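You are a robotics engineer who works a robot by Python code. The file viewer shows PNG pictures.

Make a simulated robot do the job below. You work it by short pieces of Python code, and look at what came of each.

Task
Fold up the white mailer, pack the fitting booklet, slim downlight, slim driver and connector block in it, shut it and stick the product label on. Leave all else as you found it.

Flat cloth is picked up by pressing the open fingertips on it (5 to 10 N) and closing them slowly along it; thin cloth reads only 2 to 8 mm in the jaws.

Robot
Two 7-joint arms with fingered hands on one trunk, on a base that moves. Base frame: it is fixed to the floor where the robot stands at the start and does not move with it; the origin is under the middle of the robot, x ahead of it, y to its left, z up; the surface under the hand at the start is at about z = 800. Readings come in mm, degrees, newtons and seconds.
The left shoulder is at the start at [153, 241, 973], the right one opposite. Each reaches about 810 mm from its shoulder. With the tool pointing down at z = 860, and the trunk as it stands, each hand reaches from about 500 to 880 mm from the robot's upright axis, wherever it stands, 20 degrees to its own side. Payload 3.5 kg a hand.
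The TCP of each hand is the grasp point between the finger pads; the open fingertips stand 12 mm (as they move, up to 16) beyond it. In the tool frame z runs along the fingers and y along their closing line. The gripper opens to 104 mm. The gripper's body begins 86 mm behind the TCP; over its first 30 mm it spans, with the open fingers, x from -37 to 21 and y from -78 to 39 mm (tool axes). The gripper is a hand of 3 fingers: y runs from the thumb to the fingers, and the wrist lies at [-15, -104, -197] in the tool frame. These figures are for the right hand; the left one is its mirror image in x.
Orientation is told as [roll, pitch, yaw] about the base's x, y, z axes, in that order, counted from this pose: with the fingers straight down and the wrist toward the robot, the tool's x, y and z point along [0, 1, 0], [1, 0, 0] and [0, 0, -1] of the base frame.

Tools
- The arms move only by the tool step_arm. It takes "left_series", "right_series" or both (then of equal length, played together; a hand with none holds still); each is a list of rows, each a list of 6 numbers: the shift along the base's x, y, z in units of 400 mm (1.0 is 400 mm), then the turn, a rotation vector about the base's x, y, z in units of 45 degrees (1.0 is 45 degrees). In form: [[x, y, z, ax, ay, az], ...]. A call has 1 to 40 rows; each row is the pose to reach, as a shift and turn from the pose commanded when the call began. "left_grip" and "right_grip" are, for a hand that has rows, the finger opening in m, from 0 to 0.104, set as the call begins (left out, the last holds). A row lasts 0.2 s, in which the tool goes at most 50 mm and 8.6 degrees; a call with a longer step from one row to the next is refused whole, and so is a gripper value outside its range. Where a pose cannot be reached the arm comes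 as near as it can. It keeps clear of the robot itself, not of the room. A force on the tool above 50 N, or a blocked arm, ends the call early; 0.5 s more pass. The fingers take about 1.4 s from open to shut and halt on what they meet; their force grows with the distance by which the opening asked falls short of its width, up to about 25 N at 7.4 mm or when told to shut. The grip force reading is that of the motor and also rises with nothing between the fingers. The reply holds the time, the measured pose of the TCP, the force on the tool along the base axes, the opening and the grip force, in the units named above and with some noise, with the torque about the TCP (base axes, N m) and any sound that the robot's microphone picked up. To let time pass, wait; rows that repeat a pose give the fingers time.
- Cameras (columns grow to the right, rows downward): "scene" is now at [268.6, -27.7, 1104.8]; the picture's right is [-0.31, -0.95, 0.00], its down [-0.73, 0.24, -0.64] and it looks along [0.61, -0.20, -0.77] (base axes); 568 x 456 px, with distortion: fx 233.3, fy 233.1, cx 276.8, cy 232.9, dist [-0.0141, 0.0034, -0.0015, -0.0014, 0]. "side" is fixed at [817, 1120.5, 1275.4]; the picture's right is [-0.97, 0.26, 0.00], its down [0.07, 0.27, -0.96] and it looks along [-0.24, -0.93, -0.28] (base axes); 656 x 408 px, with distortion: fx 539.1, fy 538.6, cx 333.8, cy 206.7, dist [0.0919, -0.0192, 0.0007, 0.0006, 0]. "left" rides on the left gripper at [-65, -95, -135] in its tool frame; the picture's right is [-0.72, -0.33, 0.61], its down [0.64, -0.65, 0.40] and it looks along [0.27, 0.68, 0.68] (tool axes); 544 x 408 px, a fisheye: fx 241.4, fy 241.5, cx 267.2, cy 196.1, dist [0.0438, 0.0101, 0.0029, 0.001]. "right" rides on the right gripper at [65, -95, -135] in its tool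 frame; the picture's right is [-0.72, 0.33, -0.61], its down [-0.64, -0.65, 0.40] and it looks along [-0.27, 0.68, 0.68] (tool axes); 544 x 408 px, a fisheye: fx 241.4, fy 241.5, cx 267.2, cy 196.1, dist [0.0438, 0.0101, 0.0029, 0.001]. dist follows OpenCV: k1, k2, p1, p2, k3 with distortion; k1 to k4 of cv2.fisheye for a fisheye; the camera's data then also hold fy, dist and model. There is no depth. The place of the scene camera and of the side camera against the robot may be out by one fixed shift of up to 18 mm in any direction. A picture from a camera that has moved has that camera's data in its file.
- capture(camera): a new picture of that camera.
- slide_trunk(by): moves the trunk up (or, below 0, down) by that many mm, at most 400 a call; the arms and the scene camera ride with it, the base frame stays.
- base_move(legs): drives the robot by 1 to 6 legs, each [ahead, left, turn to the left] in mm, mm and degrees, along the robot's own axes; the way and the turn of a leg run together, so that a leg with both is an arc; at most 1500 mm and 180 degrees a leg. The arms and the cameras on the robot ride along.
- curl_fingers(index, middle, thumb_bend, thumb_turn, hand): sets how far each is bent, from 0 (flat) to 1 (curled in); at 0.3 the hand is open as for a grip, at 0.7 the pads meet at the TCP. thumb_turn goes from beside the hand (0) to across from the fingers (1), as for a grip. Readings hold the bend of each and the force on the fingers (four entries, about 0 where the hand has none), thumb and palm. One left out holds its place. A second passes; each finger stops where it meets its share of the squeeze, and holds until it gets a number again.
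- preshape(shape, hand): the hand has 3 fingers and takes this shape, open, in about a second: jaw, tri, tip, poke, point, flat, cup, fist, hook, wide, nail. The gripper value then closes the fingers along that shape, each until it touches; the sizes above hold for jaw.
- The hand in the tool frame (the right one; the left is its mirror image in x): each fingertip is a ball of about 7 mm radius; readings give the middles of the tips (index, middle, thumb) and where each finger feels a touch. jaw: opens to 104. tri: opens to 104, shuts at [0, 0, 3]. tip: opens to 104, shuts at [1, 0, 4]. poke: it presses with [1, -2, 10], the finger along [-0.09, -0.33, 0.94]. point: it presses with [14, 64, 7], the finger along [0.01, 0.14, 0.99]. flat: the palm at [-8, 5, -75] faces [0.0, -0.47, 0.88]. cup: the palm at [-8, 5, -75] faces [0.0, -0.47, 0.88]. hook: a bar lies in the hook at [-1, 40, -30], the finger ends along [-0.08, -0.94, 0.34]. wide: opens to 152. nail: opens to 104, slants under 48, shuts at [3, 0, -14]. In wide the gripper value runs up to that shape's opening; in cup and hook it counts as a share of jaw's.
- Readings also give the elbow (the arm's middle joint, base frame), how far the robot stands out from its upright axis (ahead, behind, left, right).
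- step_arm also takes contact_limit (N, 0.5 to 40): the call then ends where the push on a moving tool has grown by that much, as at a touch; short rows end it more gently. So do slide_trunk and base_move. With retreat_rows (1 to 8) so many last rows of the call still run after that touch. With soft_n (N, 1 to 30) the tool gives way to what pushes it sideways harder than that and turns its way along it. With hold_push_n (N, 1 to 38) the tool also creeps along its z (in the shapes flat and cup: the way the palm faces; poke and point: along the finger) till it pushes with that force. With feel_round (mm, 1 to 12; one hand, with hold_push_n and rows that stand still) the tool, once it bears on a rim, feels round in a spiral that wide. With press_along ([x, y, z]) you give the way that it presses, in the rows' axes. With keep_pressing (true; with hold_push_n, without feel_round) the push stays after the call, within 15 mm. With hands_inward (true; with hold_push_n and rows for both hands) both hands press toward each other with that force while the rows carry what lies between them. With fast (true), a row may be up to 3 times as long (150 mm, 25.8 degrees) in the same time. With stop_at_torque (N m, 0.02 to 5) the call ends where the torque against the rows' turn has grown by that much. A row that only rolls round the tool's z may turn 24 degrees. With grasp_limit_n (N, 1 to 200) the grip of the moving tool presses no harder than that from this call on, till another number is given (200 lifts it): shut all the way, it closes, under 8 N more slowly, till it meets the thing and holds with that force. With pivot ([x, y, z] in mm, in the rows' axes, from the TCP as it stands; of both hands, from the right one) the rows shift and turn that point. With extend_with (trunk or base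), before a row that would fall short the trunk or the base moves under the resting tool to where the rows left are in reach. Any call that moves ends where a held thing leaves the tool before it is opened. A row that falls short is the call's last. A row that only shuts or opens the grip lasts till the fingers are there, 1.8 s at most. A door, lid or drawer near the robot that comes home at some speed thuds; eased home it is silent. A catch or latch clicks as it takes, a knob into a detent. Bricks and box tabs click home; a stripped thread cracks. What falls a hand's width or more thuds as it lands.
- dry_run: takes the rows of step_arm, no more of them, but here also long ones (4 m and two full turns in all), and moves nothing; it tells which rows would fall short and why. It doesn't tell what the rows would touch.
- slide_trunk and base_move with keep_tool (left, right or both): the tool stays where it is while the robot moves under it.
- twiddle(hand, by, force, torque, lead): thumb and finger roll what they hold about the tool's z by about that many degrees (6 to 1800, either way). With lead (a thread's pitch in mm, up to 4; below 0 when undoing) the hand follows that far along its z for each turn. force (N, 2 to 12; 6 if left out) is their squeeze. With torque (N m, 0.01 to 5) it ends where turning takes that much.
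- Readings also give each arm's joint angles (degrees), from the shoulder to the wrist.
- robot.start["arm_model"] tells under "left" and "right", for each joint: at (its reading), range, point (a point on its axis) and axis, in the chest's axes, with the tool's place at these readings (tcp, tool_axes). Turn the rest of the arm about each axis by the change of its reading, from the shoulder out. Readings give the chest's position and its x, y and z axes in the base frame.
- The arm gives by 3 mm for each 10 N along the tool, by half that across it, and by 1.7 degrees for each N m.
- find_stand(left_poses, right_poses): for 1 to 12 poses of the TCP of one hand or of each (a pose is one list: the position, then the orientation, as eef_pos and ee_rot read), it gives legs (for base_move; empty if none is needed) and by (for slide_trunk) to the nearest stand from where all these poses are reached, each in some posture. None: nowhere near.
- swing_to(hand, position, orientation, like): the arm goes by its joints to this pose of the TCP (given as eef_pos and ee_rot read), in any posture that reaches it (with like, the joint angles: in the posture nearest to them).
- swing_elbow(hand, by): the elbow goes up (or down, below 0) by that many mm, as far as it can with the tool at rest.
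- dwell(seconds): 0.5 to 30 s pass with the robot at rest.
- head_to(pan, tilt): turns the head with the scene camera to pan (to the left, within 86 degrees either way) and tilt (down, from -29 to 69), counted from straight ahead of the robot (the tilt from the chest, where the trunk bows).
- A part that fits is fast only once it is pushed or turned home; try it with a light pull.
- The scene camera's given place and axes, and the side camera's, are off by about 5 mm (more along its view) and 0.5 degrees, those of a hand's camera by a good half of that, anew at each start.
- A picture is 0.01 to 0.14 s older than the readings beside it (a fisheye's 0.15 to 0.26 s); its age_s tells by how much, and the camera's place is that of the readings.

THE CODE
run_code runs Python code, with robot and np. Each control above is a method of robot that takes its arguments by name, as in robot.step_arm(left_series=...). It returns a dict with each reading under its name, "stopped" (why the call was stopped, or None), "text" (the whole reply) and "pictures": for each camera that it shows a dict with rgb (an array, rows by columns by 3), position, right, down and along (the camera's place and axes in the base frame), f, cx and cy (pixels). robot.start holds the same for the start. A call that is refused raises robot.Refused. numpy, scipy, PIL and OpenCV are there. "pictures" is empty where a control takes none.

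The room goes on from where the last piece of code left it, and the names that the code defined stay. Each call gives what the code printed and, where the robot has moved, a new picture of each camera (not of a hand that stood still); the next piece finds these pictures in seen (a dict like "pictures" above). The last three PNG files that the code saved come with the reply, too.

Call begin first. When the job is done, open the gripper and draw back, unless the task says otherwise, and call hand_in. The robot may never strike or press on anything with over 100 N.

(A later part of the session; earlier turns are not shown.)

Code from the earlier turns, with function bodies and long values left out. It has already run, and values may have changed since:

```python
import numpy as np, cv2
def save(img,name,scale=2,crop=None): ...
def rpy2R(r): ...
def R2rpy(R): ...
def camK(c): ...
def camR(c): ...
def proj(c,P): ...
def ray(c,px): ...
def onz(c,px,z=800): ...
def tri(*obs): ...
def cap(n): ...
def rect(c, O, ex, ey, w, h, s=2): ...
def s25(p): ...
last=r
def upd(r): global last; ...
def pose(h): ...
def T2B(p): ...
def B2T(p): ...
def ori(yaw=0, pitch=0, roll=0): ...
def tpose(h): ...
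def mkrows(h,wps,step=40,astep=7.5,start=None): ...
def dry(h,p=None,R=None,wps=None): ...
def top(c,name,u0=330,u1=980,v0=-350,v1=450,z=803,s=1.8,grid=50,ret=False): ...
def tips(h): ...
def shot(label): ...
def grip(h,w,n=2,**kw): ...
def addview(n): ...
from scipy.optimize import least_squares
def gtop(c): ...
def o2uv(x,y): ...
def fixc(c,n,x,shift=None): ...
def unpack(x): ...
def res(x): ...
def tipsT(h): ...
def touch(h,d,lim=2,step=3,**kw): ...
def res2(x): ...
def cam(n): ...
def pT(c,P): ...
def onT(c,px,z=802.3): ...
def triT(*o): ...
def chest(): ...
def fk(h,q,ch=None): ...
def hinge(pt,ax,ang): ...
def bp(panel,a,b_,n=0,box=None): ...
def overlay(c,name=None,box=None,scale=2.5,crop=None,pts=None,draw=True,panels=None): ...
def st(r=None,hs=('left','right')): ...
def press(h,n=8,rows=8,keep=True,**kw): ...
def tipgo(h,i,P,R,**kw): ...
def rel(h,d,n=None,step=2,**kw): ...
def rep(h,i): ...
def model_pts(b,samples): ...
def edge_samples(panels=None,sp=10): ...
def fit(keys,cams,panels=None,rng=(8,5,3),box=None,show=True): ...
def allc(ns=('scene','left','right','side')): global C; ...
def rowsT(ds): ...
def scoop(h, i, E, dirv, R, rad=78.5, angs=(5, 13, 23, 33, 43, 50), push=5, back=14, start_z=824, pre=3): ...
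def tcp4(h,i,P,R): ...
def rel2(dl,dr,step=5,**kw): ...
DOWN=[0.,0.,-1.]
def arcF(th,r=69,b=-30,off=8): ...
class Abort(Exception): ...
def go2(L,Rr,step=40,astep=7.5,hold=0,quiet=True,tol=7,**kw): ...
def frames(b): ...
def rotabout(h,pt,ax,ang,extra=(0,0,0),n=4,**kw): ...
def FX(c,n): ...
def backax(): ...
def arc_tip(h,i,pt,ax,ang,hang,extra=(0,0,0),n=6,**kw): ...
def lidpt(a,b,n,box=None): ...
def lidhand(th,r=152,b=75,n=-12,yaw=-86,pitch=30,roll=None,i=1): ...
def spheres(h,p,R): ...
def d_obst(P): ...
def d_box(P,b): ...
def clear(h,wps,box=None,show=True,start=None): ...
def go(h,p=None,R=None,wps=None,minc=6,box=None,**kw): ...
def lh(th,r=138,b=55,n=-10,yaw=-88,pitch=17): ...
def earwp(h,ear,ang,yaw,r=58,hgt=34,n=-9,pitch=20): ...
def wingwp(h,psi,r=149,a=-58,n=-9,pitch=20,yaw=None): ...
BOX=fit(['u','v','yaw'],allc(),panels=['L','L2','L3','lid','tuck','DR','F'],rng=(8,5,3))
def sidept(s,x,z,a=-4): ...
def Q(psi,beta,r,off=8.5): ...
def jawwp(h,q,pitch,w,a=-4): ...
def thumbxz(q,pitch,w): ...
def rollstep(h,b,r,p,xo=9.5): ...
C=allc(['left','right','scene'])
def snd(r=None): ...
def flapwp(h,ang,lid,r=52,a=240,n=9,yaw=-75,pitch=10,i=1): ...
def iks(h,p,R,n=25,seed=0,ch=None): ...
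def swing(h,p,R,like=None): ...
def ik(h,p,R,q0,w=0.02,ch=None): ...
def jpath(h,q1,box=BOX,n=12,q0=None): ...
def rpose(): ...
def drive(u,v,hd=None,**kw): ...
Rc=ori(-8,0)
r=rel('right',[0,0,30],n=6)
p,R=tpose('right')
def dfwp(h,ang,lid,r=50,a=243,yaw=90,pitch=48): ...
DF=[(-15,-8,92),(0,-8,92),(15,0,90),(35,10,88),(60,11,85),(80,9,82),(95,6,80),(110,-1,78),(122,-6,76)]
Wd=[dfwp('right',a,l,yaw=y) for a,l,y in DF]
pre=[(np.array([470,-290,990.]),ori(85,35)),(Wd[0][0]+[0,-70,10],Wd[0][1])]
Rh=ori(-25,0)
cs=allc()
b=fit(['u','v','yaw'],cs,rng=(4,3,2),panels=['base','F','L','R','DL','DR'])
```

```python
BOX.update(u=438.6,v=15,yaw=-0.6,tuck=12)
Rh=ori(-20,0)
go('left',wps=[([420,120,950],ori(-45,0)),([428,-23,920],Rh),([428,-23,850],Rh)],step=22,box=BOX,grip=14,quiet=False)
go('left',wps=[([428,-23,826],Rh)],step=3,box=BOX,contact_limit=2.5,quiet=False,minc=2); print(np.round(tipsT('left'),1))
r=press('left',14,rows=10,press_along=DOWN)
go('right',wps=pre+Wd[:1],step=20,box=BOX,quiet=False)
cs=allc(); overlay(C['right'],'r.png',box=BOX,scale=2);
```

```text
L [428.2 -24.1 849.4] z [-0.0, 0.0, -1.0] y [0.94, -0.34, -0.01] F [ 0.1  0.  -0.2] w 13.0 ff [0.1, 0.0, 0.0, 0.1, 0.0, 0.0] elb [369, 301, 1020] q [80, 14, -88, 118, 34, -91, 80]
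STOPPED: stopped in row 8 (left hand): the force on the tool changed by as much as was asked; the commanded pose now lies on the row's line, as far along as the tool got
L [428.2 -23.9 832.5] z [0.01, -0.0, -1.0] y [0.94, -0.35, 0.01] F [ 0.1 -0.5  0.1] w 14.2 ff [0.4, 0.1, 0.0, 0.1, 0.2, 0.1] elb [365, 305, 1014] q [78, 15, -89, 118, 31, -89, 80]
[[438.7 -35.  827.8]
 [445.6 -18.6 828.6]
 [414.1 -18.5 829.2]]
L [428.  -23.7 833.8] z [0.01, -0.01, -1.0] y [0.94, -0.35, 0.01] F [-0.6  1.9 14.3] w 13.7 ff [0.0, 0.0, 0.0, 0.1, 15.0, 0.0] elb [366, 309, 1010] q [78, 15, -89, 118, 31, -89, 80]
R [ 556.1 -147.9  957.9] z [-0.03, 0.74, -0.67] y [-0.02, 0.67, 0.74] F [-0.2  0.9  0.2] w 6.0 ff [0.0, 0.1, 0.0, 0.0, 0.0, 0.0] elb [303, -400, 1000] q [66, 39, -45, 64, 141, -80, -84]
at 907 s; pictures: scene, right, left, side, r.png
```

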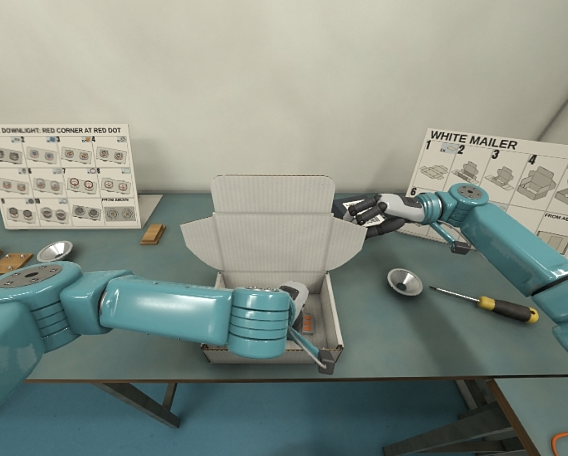

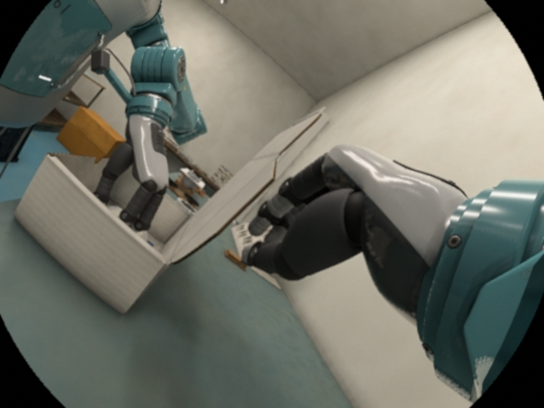

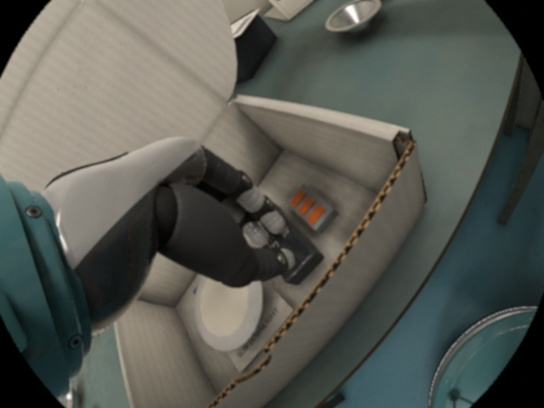

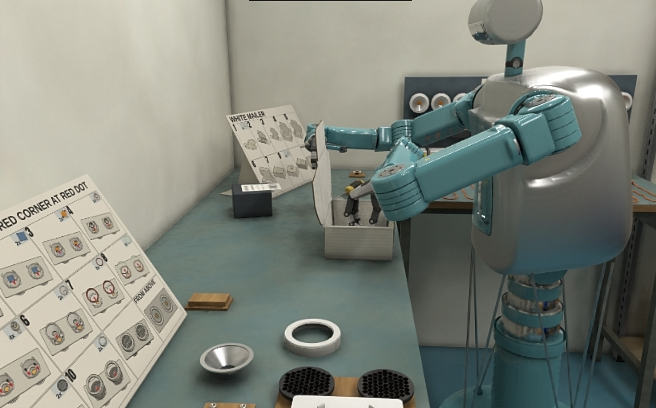

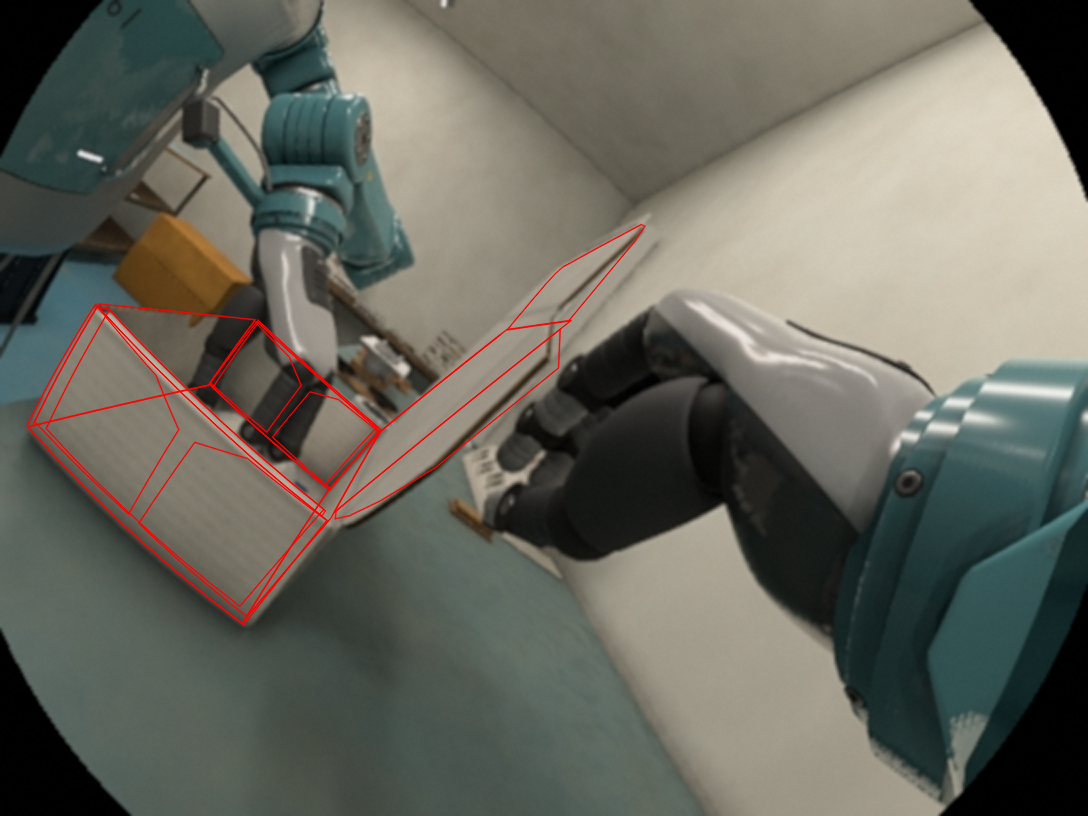

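```python
go('right',wps=Wd[1:4],step=7,astep=3,minc=-50,quiet=False)
cs=allc(['scene','right']); overlay(C['right'],'r0.png',box=dict(BOX,DR=35,lid=10,tuck=3),scale=2)
go('right',wps=Wd[4:6],step=7,astep=3,minc=-50,quiet=False); st(last,('left',))
cs=allc(); b=dict(BOX,DR=80,lid=9,tuck=3)
overlay(C['right'],'r.png',box=b,scale=2); overlay(C['scene'],'s.png',box=b,scale=3.5,crop=(150,150,400,380));
```

```text
R [ 484.8 -154.6  955.9] z [0.03, 0.74, -0.67] y [0.03, 0.67, 0.74] F [ 1.5 -1.4 -0.6] w 6.9 ff [2.5, 0.0, 0.1, 0.0, 0.0, 0.0] elb [228, -460, 993] q [50, 54, -39, 92, 144, -65, -81]
R [ 455.5 -121.4  955.2] z [0.1, 0.74, -0.67] y [0.09, 0.66, 0.74] F [ 0.6 -1.5 -0.5] w 7.7 ff [1.6, 0.0, 0.0, 0.1, 0.1, 0.0] elb [196, -474, 996] q [43, 59, -39, 108, 143, -48, -78]
L [427.5 -24.2 832.4] z [0.0, -0.01, -1.0] y [0.94, -0.35, 0.01] F [-1.1  1.8 14.1] w 15.6 ff [1.0, 0.0, 0.0, 0.0, 12.7, 0.1] elb [367, 305, 1010] q [78, 15, -89, 118, 31, -89, 80]
at 912 s; pictures: scene, right, side, r0.png, r.png, s.png
```

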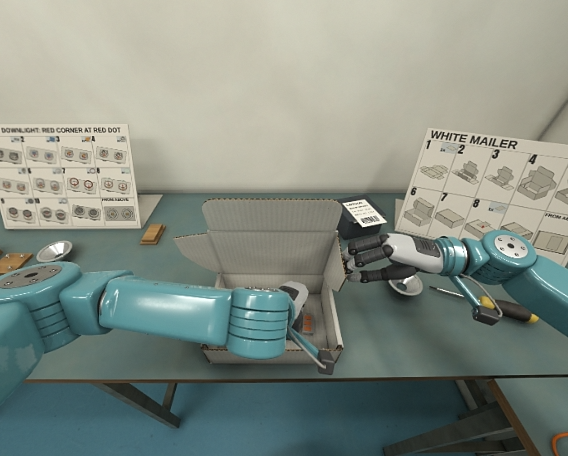

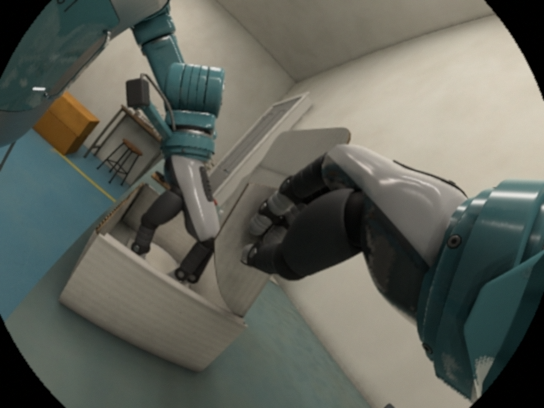

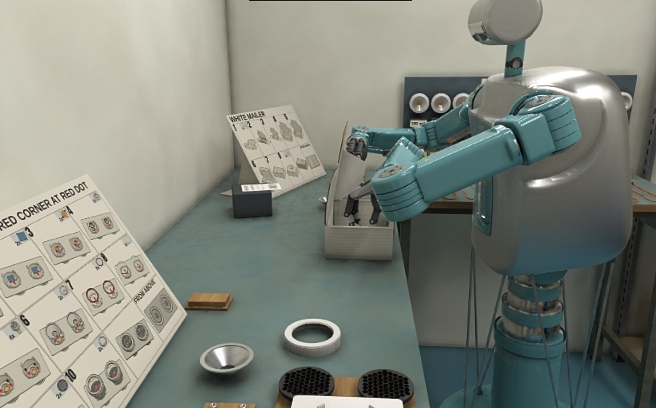

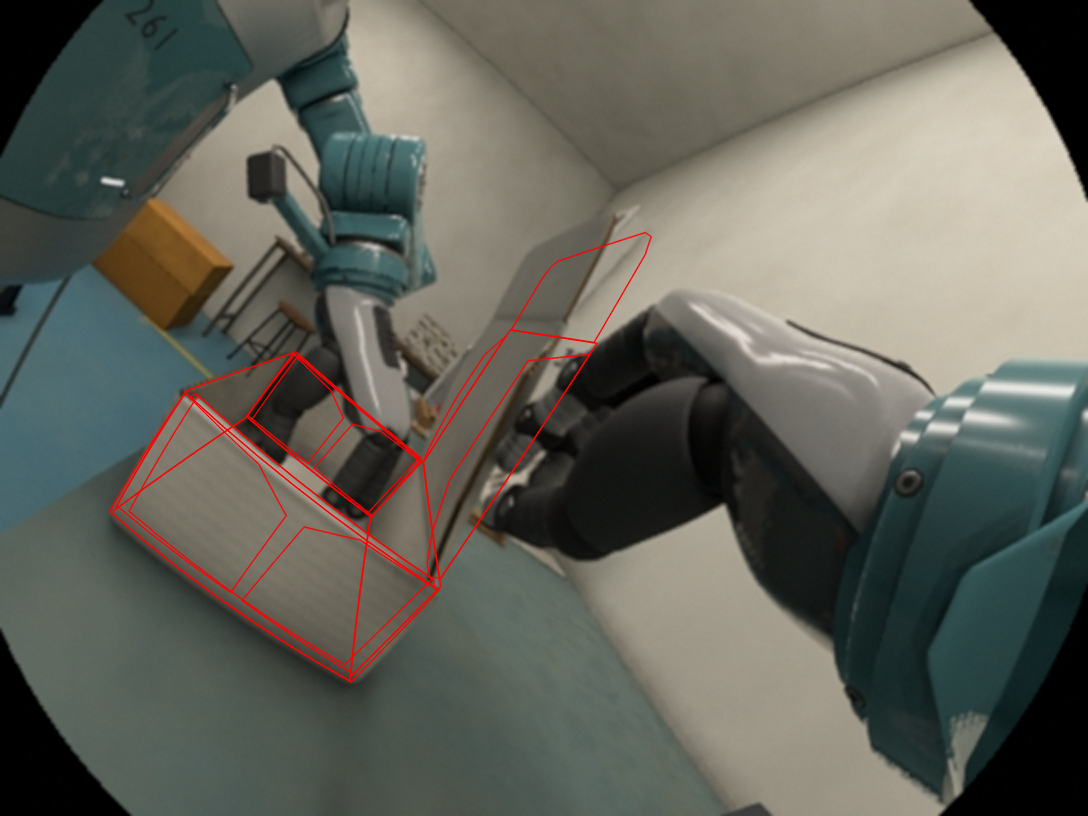

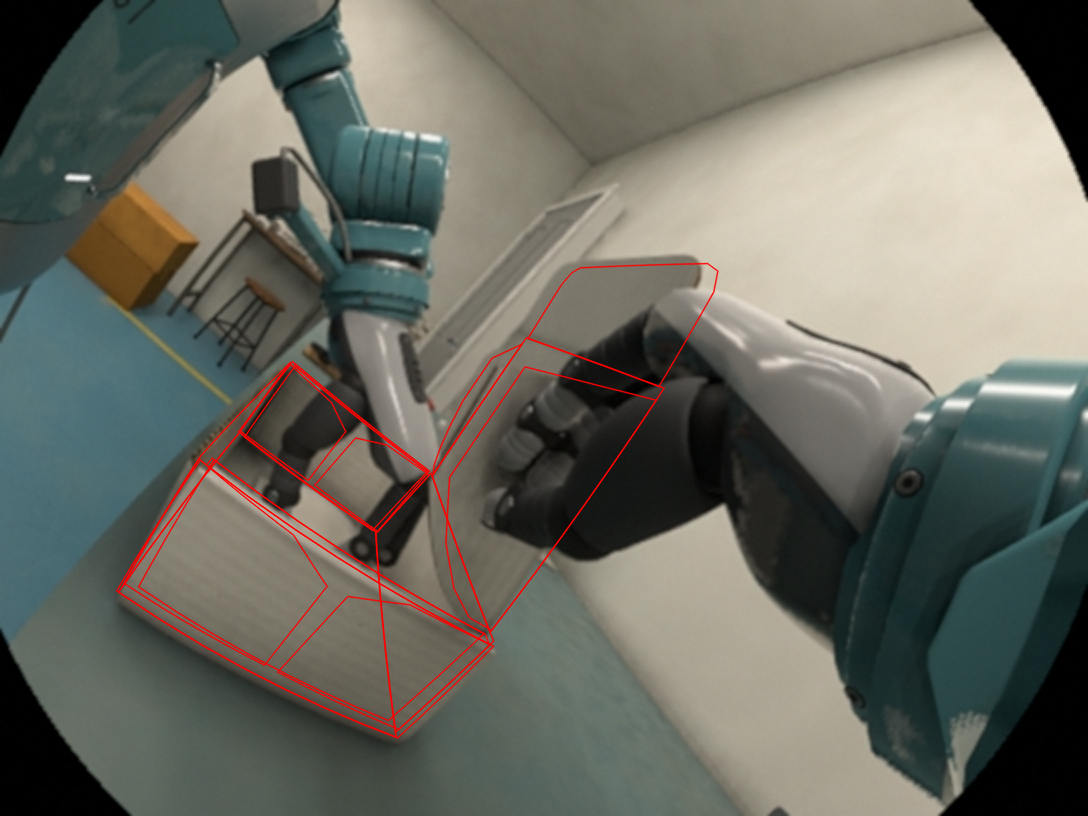

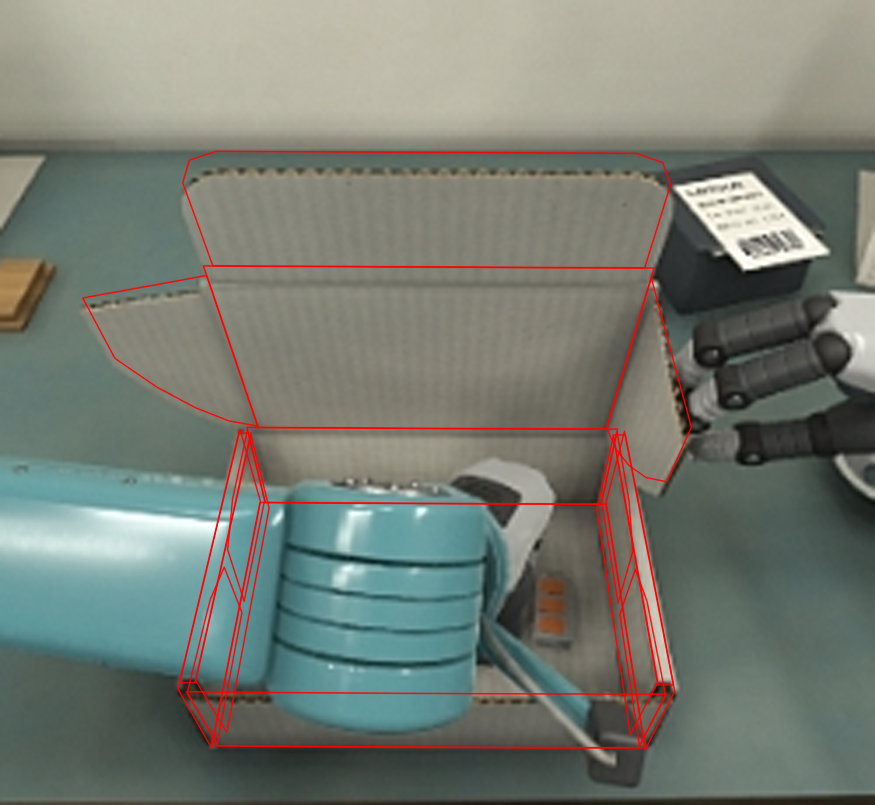

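```python
BOX.update(tuck=2,B=87.5)
W3=[dfwp('right',a,l,yaw=y) for a,l,y in [(95,10,80),(108,4,78),(120,-2,76)]]
go('right',wps=W3,step=5,astep=3,minc=-50,quiet=False,hold=2); st(last,('left',))
cs=allc(); b=dict(BOX,DR=120,lid=-2)
overlay(C['right'],'r.png',box=b,scale=2); overlay(C['scene'],'s.png',box=b,scale=3.5,crop=(150,150,400,380));overlay(C['left'],'l.png',box=b,scale=2);
```

```text
R [470.8 -85.6 965.5] z [0.18, 0.72, -0.67] y [0.16, 0.65, 0.75] F [-0.9 -3.4 -0.6] w 7.1 ff [0.1, 2.8, 0.0, 0.0, 0.0, 0.1] elb [214, -466, 999] q [48, 57, -44, 112, 136, -36, -71]
L [427.4 -24.4 832.9] z [0.0, -0.01, -1.0] y [0.94, -0.35, 0.01] F [-1.4  1.7 15. ] w 13.6 ff [0.0, 0.0, 0.0, 0.1, 14.8, 0.1] elb [367, 305, 1010] q [78, 15, -89, 118, 31, -89, 80]
at 915 s; pictures: scene, right, side, r.png, s.png, l.png
```

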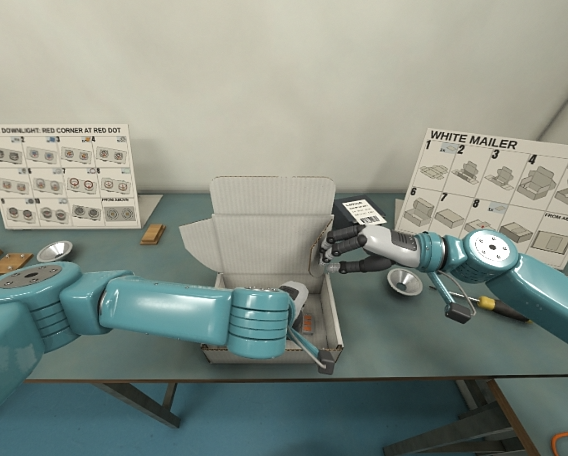

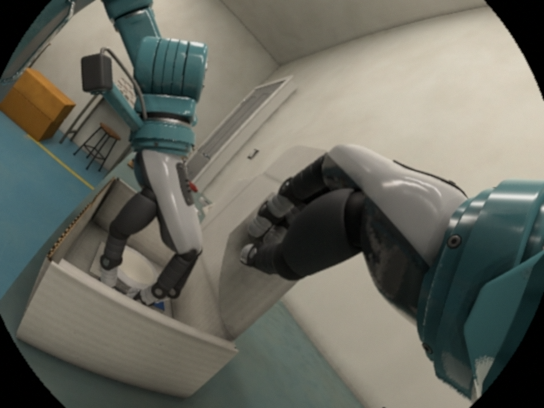

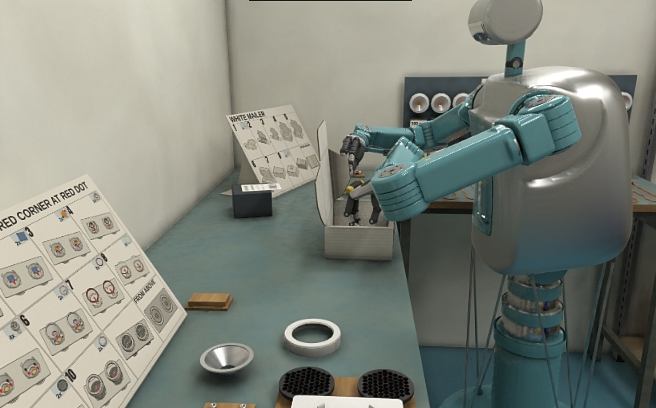

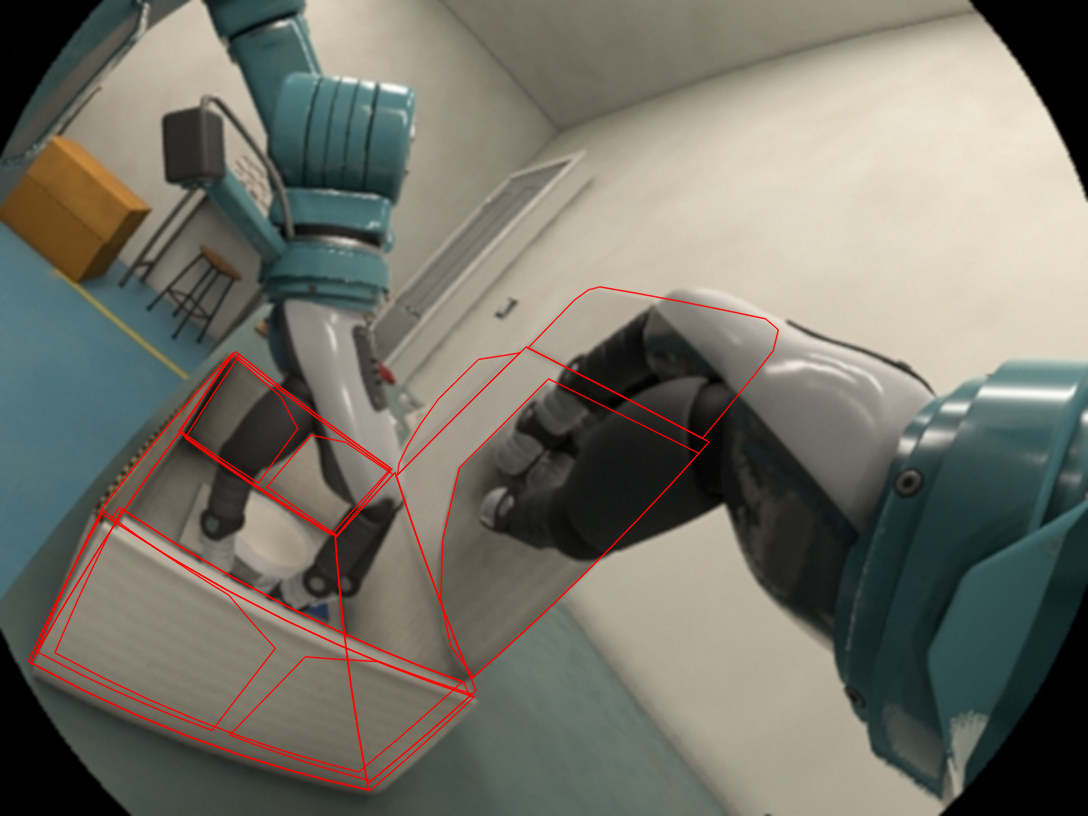

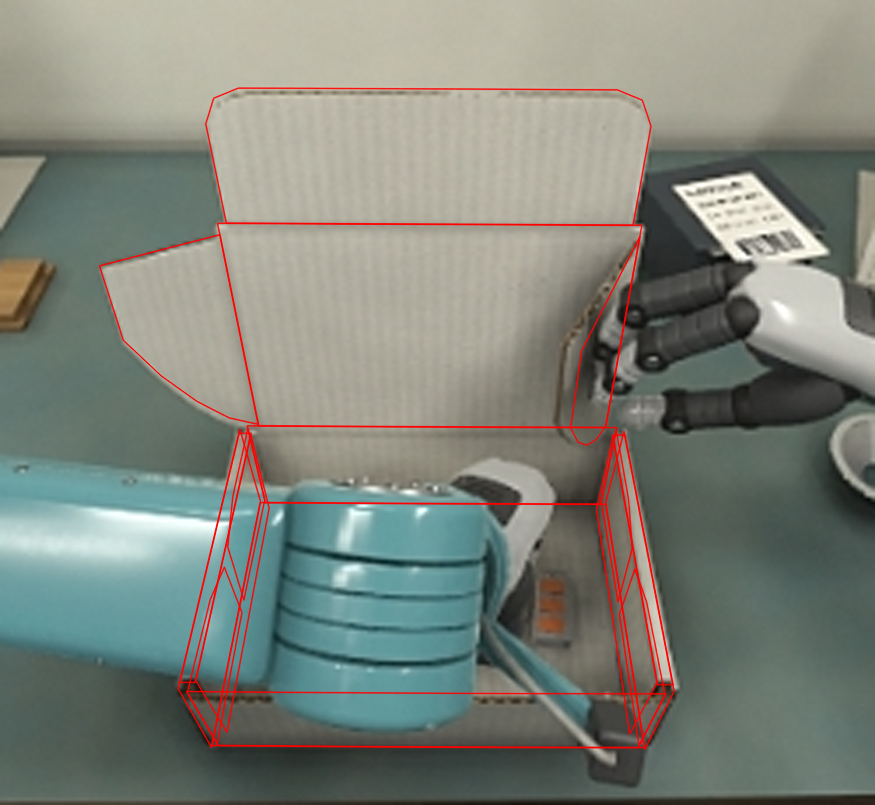

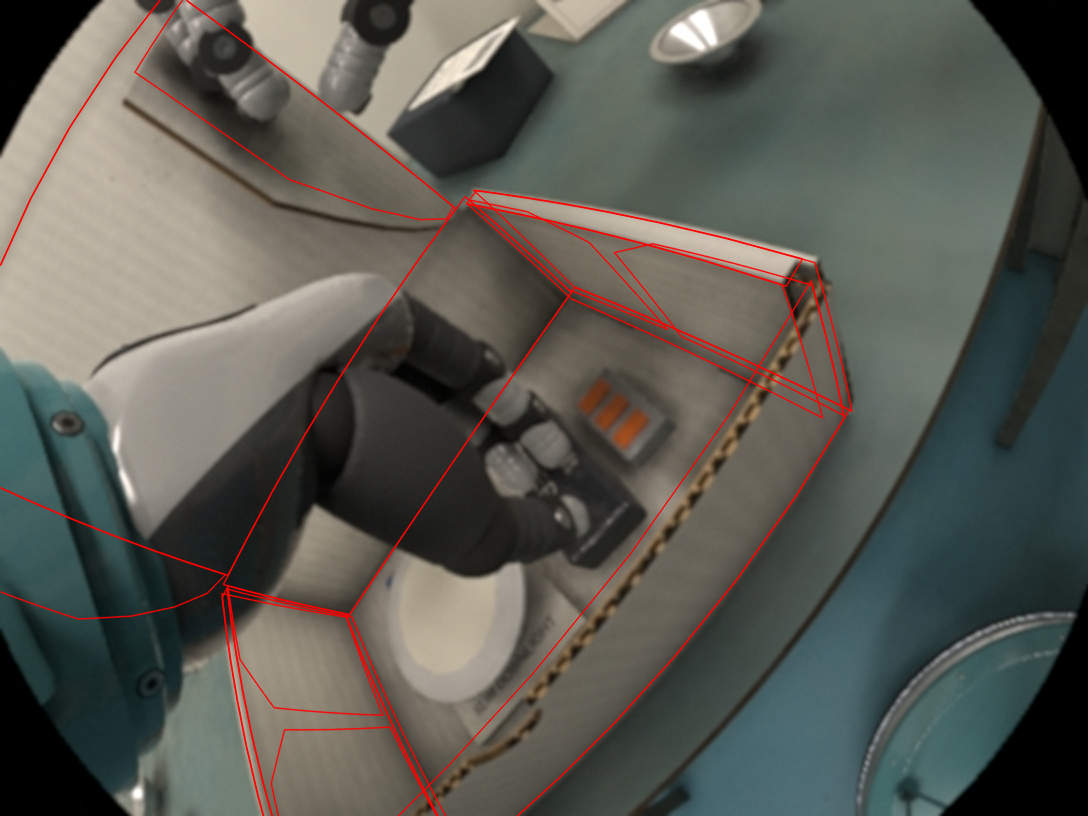

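```python
go('right',wps=[dfwp('right',a,l,yaw=y) for a,l,y in [(105,3,78),(85,6,80)]],step=6,astep=3,minc=-50)
p,R=tpose('right'); go('right',p+[-10,-80,10],R,step=20,minc=-50)
cs=allc()
def solve(keys,obs,box=None,show=True):
    b=dict(box or BOX)
    def rs(x):
        bb=dict(b); bb.update(zip(keys,x))
        return np.concatenate([pT(c,bp(k,a,b_,0,bb)).ravel()-np.array(px) for c,k,a,b_,px in obs])
    so=least_squares(rs,[b[k] for k in keys]); b.update(zip(keys,map(float,so.x)))
    if show: print({k:round(b[k],1) for k in keys},np.round(so.fun,1))
    return b
b=dict(BOX,DR=92,lid=4)
overlay(C['right'],'r.png',box=b,scale=2); overlay(C['scene'],'s.png',box=b,scale=6,crop=(250,160,390,310));overlay(C['left'],'l.png',box=b,scale=3,crop=(0,0,300,200));
```

```text
at 919 s; pictures: scene, right, side, r.png, s.png, l.png
```

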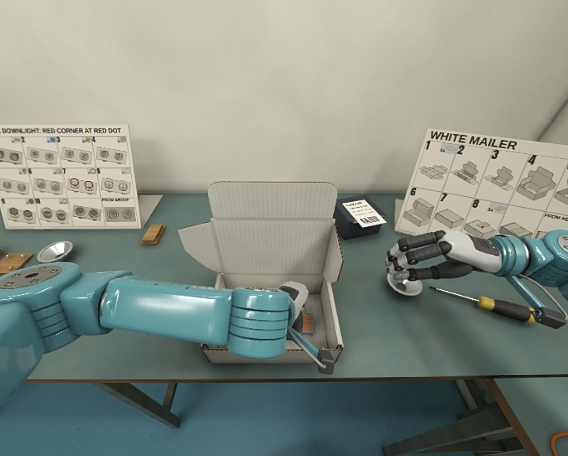

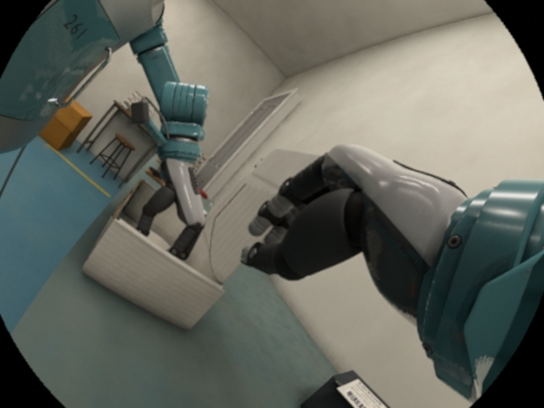

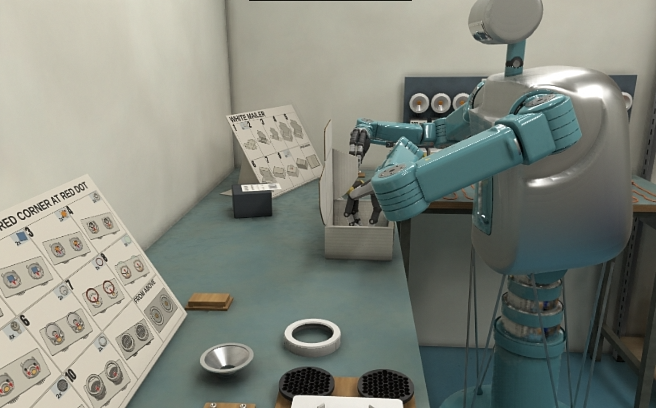

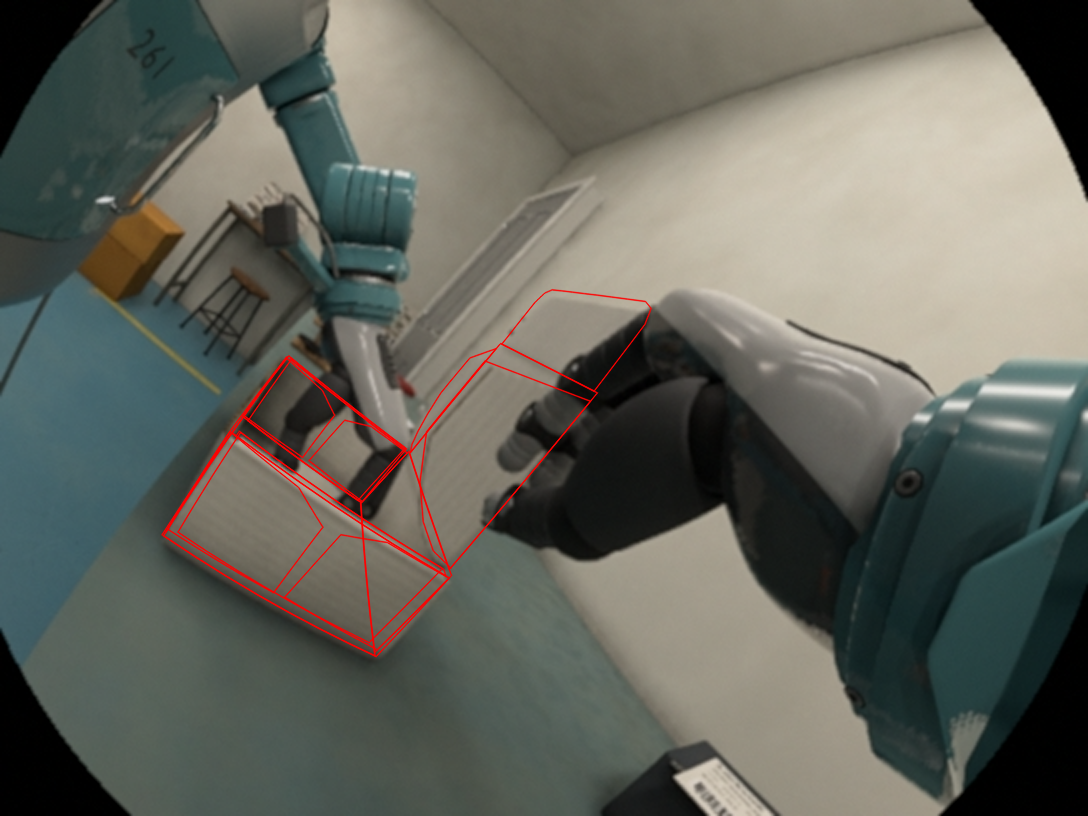

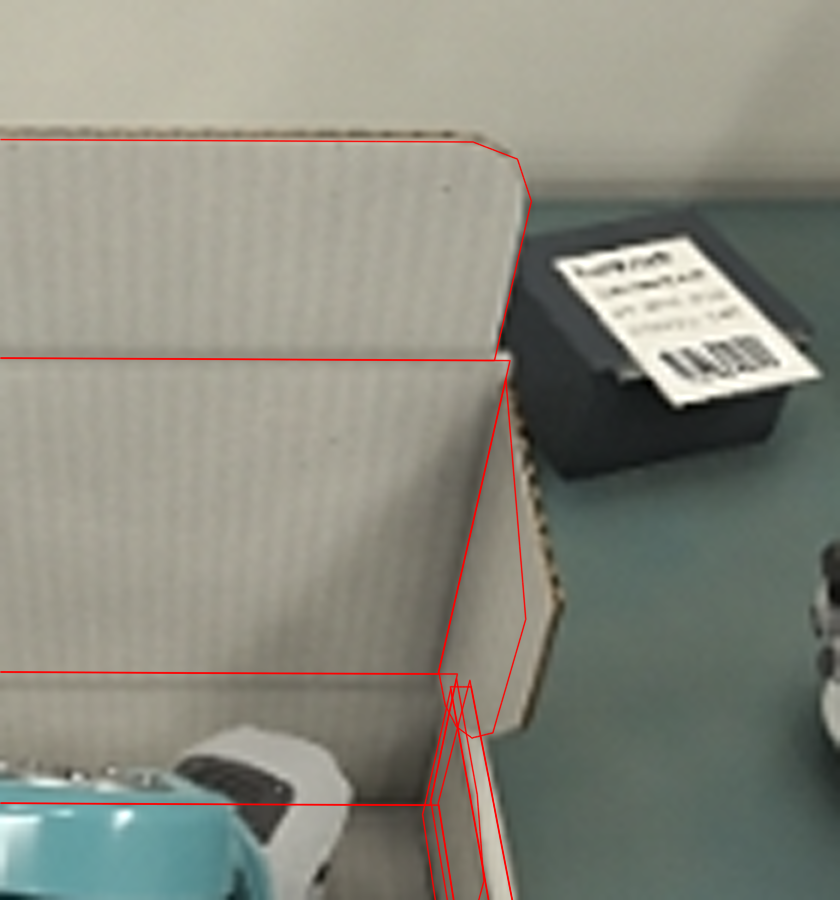

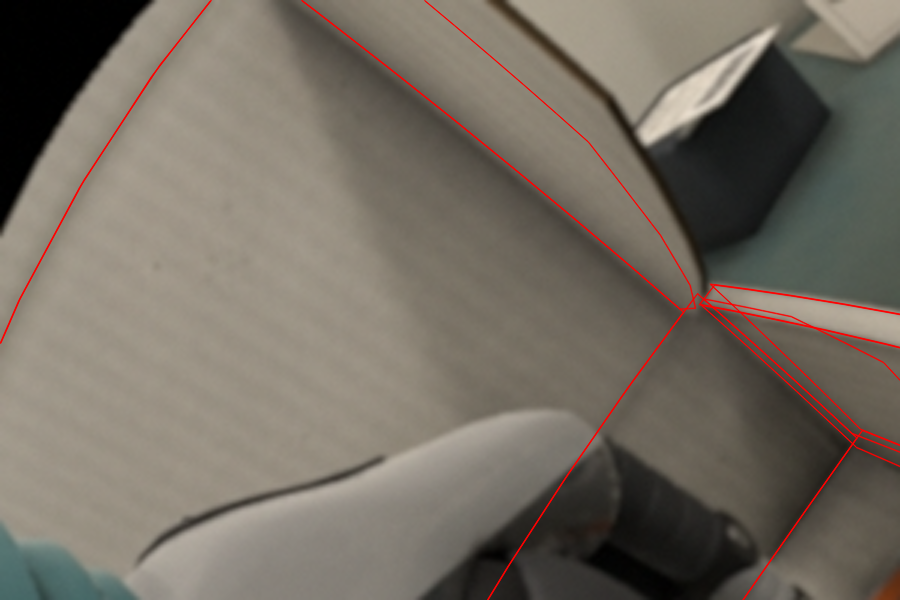

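```python
b=solve(['DR','lid'],[(C['scene'],'DR',275,-177.5,(343.3,260.1)),(C['scene'],'DR',222,-177.5,(337.1,280.8)),(C['left'],'DR',222,-177.5,(203.7,32))],dict(BOX,DR=85,lid=3))
go('right',wps=[dfwp('right',a,l,yaw=y) for a,l,y in [(72,4,80),(90,4,80)]],step=12,astep=3,minc=-50)
go('right',wps=[dfwp('right',a,l,yaw=y) for a,l,y in [(108,2,78),(120,-2,76),(126,-3.5,76)]],step=5,astep=3,minc=-50,quiet=False,hold=2)
cs=allc(); overlay(C['scene'],'s0.png',box=dict(BOX,DR=132,lid=-4),scale=6,crop=(250,160,390,310))
go('right',wps=[dfwp('right',a,l,yaw=y) for a,l,y in [(105,2,78),(85,4,80)]],step=6,astep=3,minc=-50)
p,R=tpose('right'); go('right',p+[-10,-80,10],R,step=20,minc=-50)
cs=allc(); b=dict(BOX,DR=90,lid=2)
overlay(C['scene'],'s.png',box=b,scale=6,crop=(250,160,390,310));overlay(C['left'],'l.png',box=b,scale=3,crop=(0,0,300,200));
```

```text
{'DR': 84.0, 'lid': 2.6} [-0.3  0.3  0.  -0.6  0.1 -0. ]
R [475.9 -82.4 965.9] z [0.18, 0.72, -0.67] y [0.16, 0.65, 0.74] F [-1.1 -3.4  0.3] w 7.1 ff [0.0, 2.6, 0.1, 0.0, 0.0, 0.0] elb [215, -453, 972] q [42, 52, -36, 112, 127, -40, -64]
at 927 s; pictures: scene, right, left, side, s0.png, s.png, l.png
```

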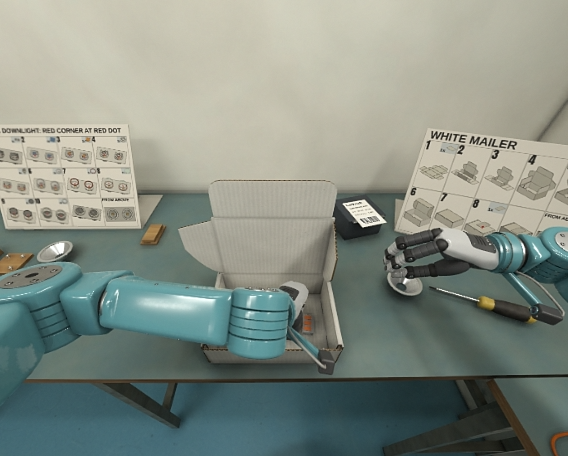

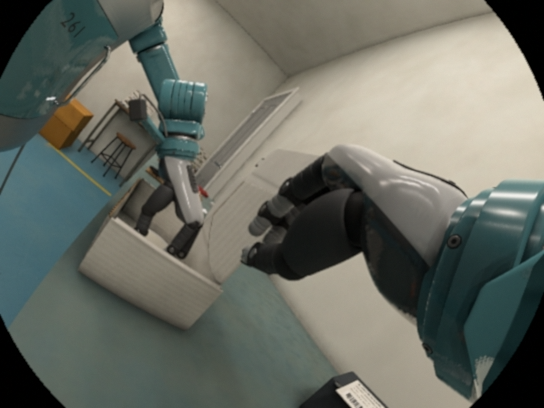

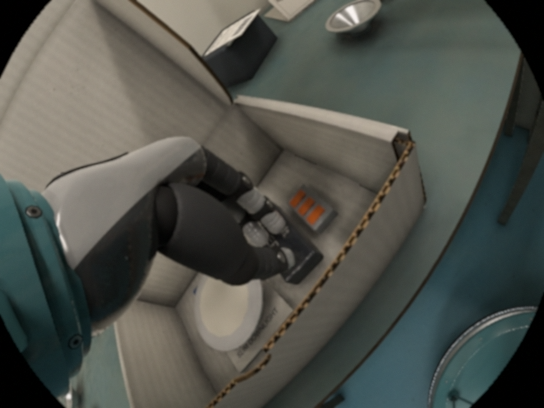

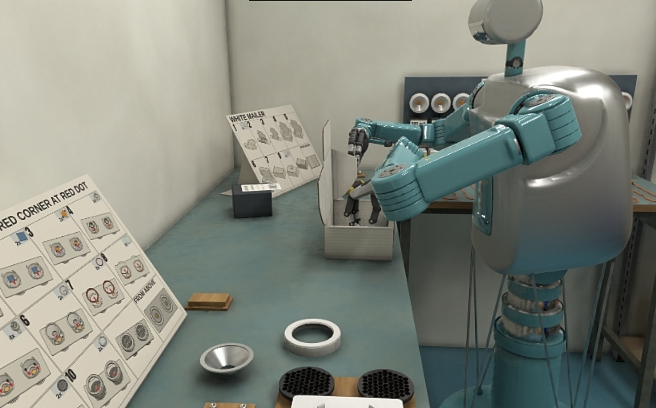

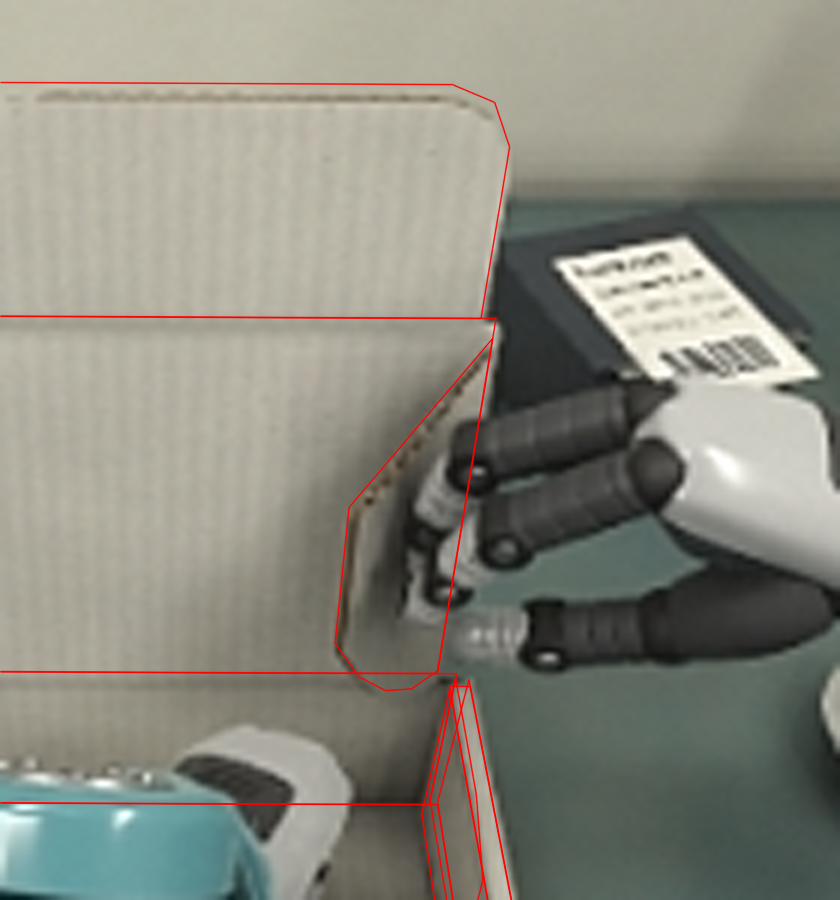

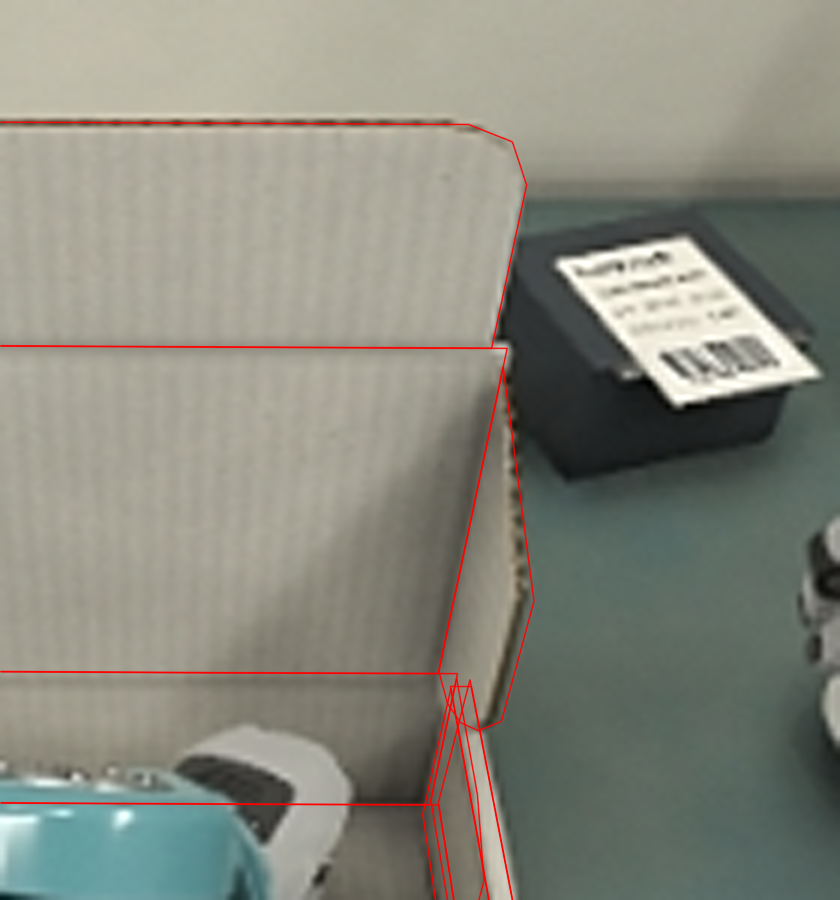

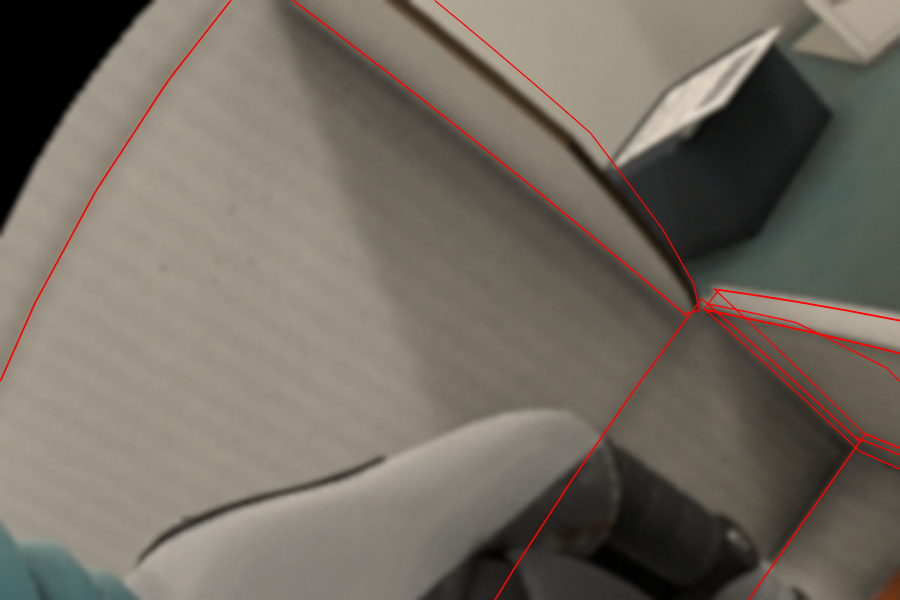

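```python
BOX.update(DR=92,lid=2)
p,R=tpose('left'); rel('left',[0,0,12],n=4)
go('left',wps=[(p+[-5,0,95],R),([415,120,955],ori(-45,0)),([430,260,980],ori(-80,30))],step=22,box=BOX,grip=8,quiet=False)
Rh=ori(0,0)
go('right',wps=[([400,-200,975],ori(55,20)),([400,-90,950],ori(15,0)),([428,-20,925],Rh),([432,-20,850],Rh)],step=22,box=BOX,grip=14,quiet=False)
go('right',wps=[([432,-20,826],Rh)],step=3,box=BOX,contact_limit=2.5,quiet=False,minc=2); print(np.round(tipsT('right'),1))
r=press('right',14,rows=10,press_along=DOWN)
DFL=[(-22,2,92),(-5,2,92),(12,7,90),(35,14,88),(60,14,85),(80,12,82)]
Wd=[dfwp('left',a,l,yaw=y) for a,l,y in DFL]
pre=[(np.array([480,300,985.]),ori(-85,38)),(Wd[0][0]+[0,70,10],Wd[0][1])]
W3=[dfwp('left',a,l,yaw=y) for a,l,y in [(95,10,80),(108,4,78),(120,-2,76),(124,-3,76)]]
print(dry('left',wps=pre+Wd+W3)['text'][:200])
go('left',wps=pre+Wd[:1],step=20,box=BOX,quiet=False)
cs=allc(); overlay(C['left'],'l.png',box=BOX,scale=2);overlay(C['scene'],'s.png',box=BOX,scale=3.5,crop=(150,150,400,380));
```

```text
L [431.1 260.5 979.8] z [0.09, -0.49, -0.87] y [0.15, -0.85, 0.5] F [-0.2 -0.1 -0.1] w 7.1 ff [0.0, 0.0, 0.1, 0.0, 0.0, 0.1] elb [153, 551, 1103] q [60, 82, -52, 111, 146, -56, -74]
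Traceback (most recent call last):
  File "code146", line 5, in <module>
    go('right',wps=[([400,-200,975],ori(55,20)),([400,-90,950],ori(15,0)),([428,-20,925],Rh),([432,-20,850],Rh)],step=22,box=BOX,grip=14,quiet=False)
    ~~^^^^^^^^^^^^^^^^^^^^^^^^^^^^^^^^^^^^^^^^^^^^^^^^^^^^^^^^^^^^^^^^^^^^^^^^^^^^^^^^^^^^^^^^^^^^^^^^^^^^^^^^^^^^^^^^^^^^^^^^^^^^^^^^^^^^^^^^^^^^^^^
  File "code59", line 50, in go
    return _go(h,wps=wps,**kw)
  File "code30", line 10, in go
    if 'every row is in reach' not in d: raise Abort(d)
                                         ^^^^^^^^^^^^^^
Abort: right hand would fall short: row 7, 8, 9, 10, 11, 12, 13, 14, 15, 16, 17, 18, 19 (row 7: joint 4 at its end (1 is at the shoulder); short by 19.0 mm and 7.0 degrees; another posture of the arm reaches the last pose; with extend_with the robot looks for a place from which the rows are in reach)
right fingertips at the last pose, as now bent (base frame): [[414.0, -149.0, 847.0], [409.0, -165.0, 847.0], [390.0, -148.0, 848.0]]
at 933 s; pictures: scene, left, side
```

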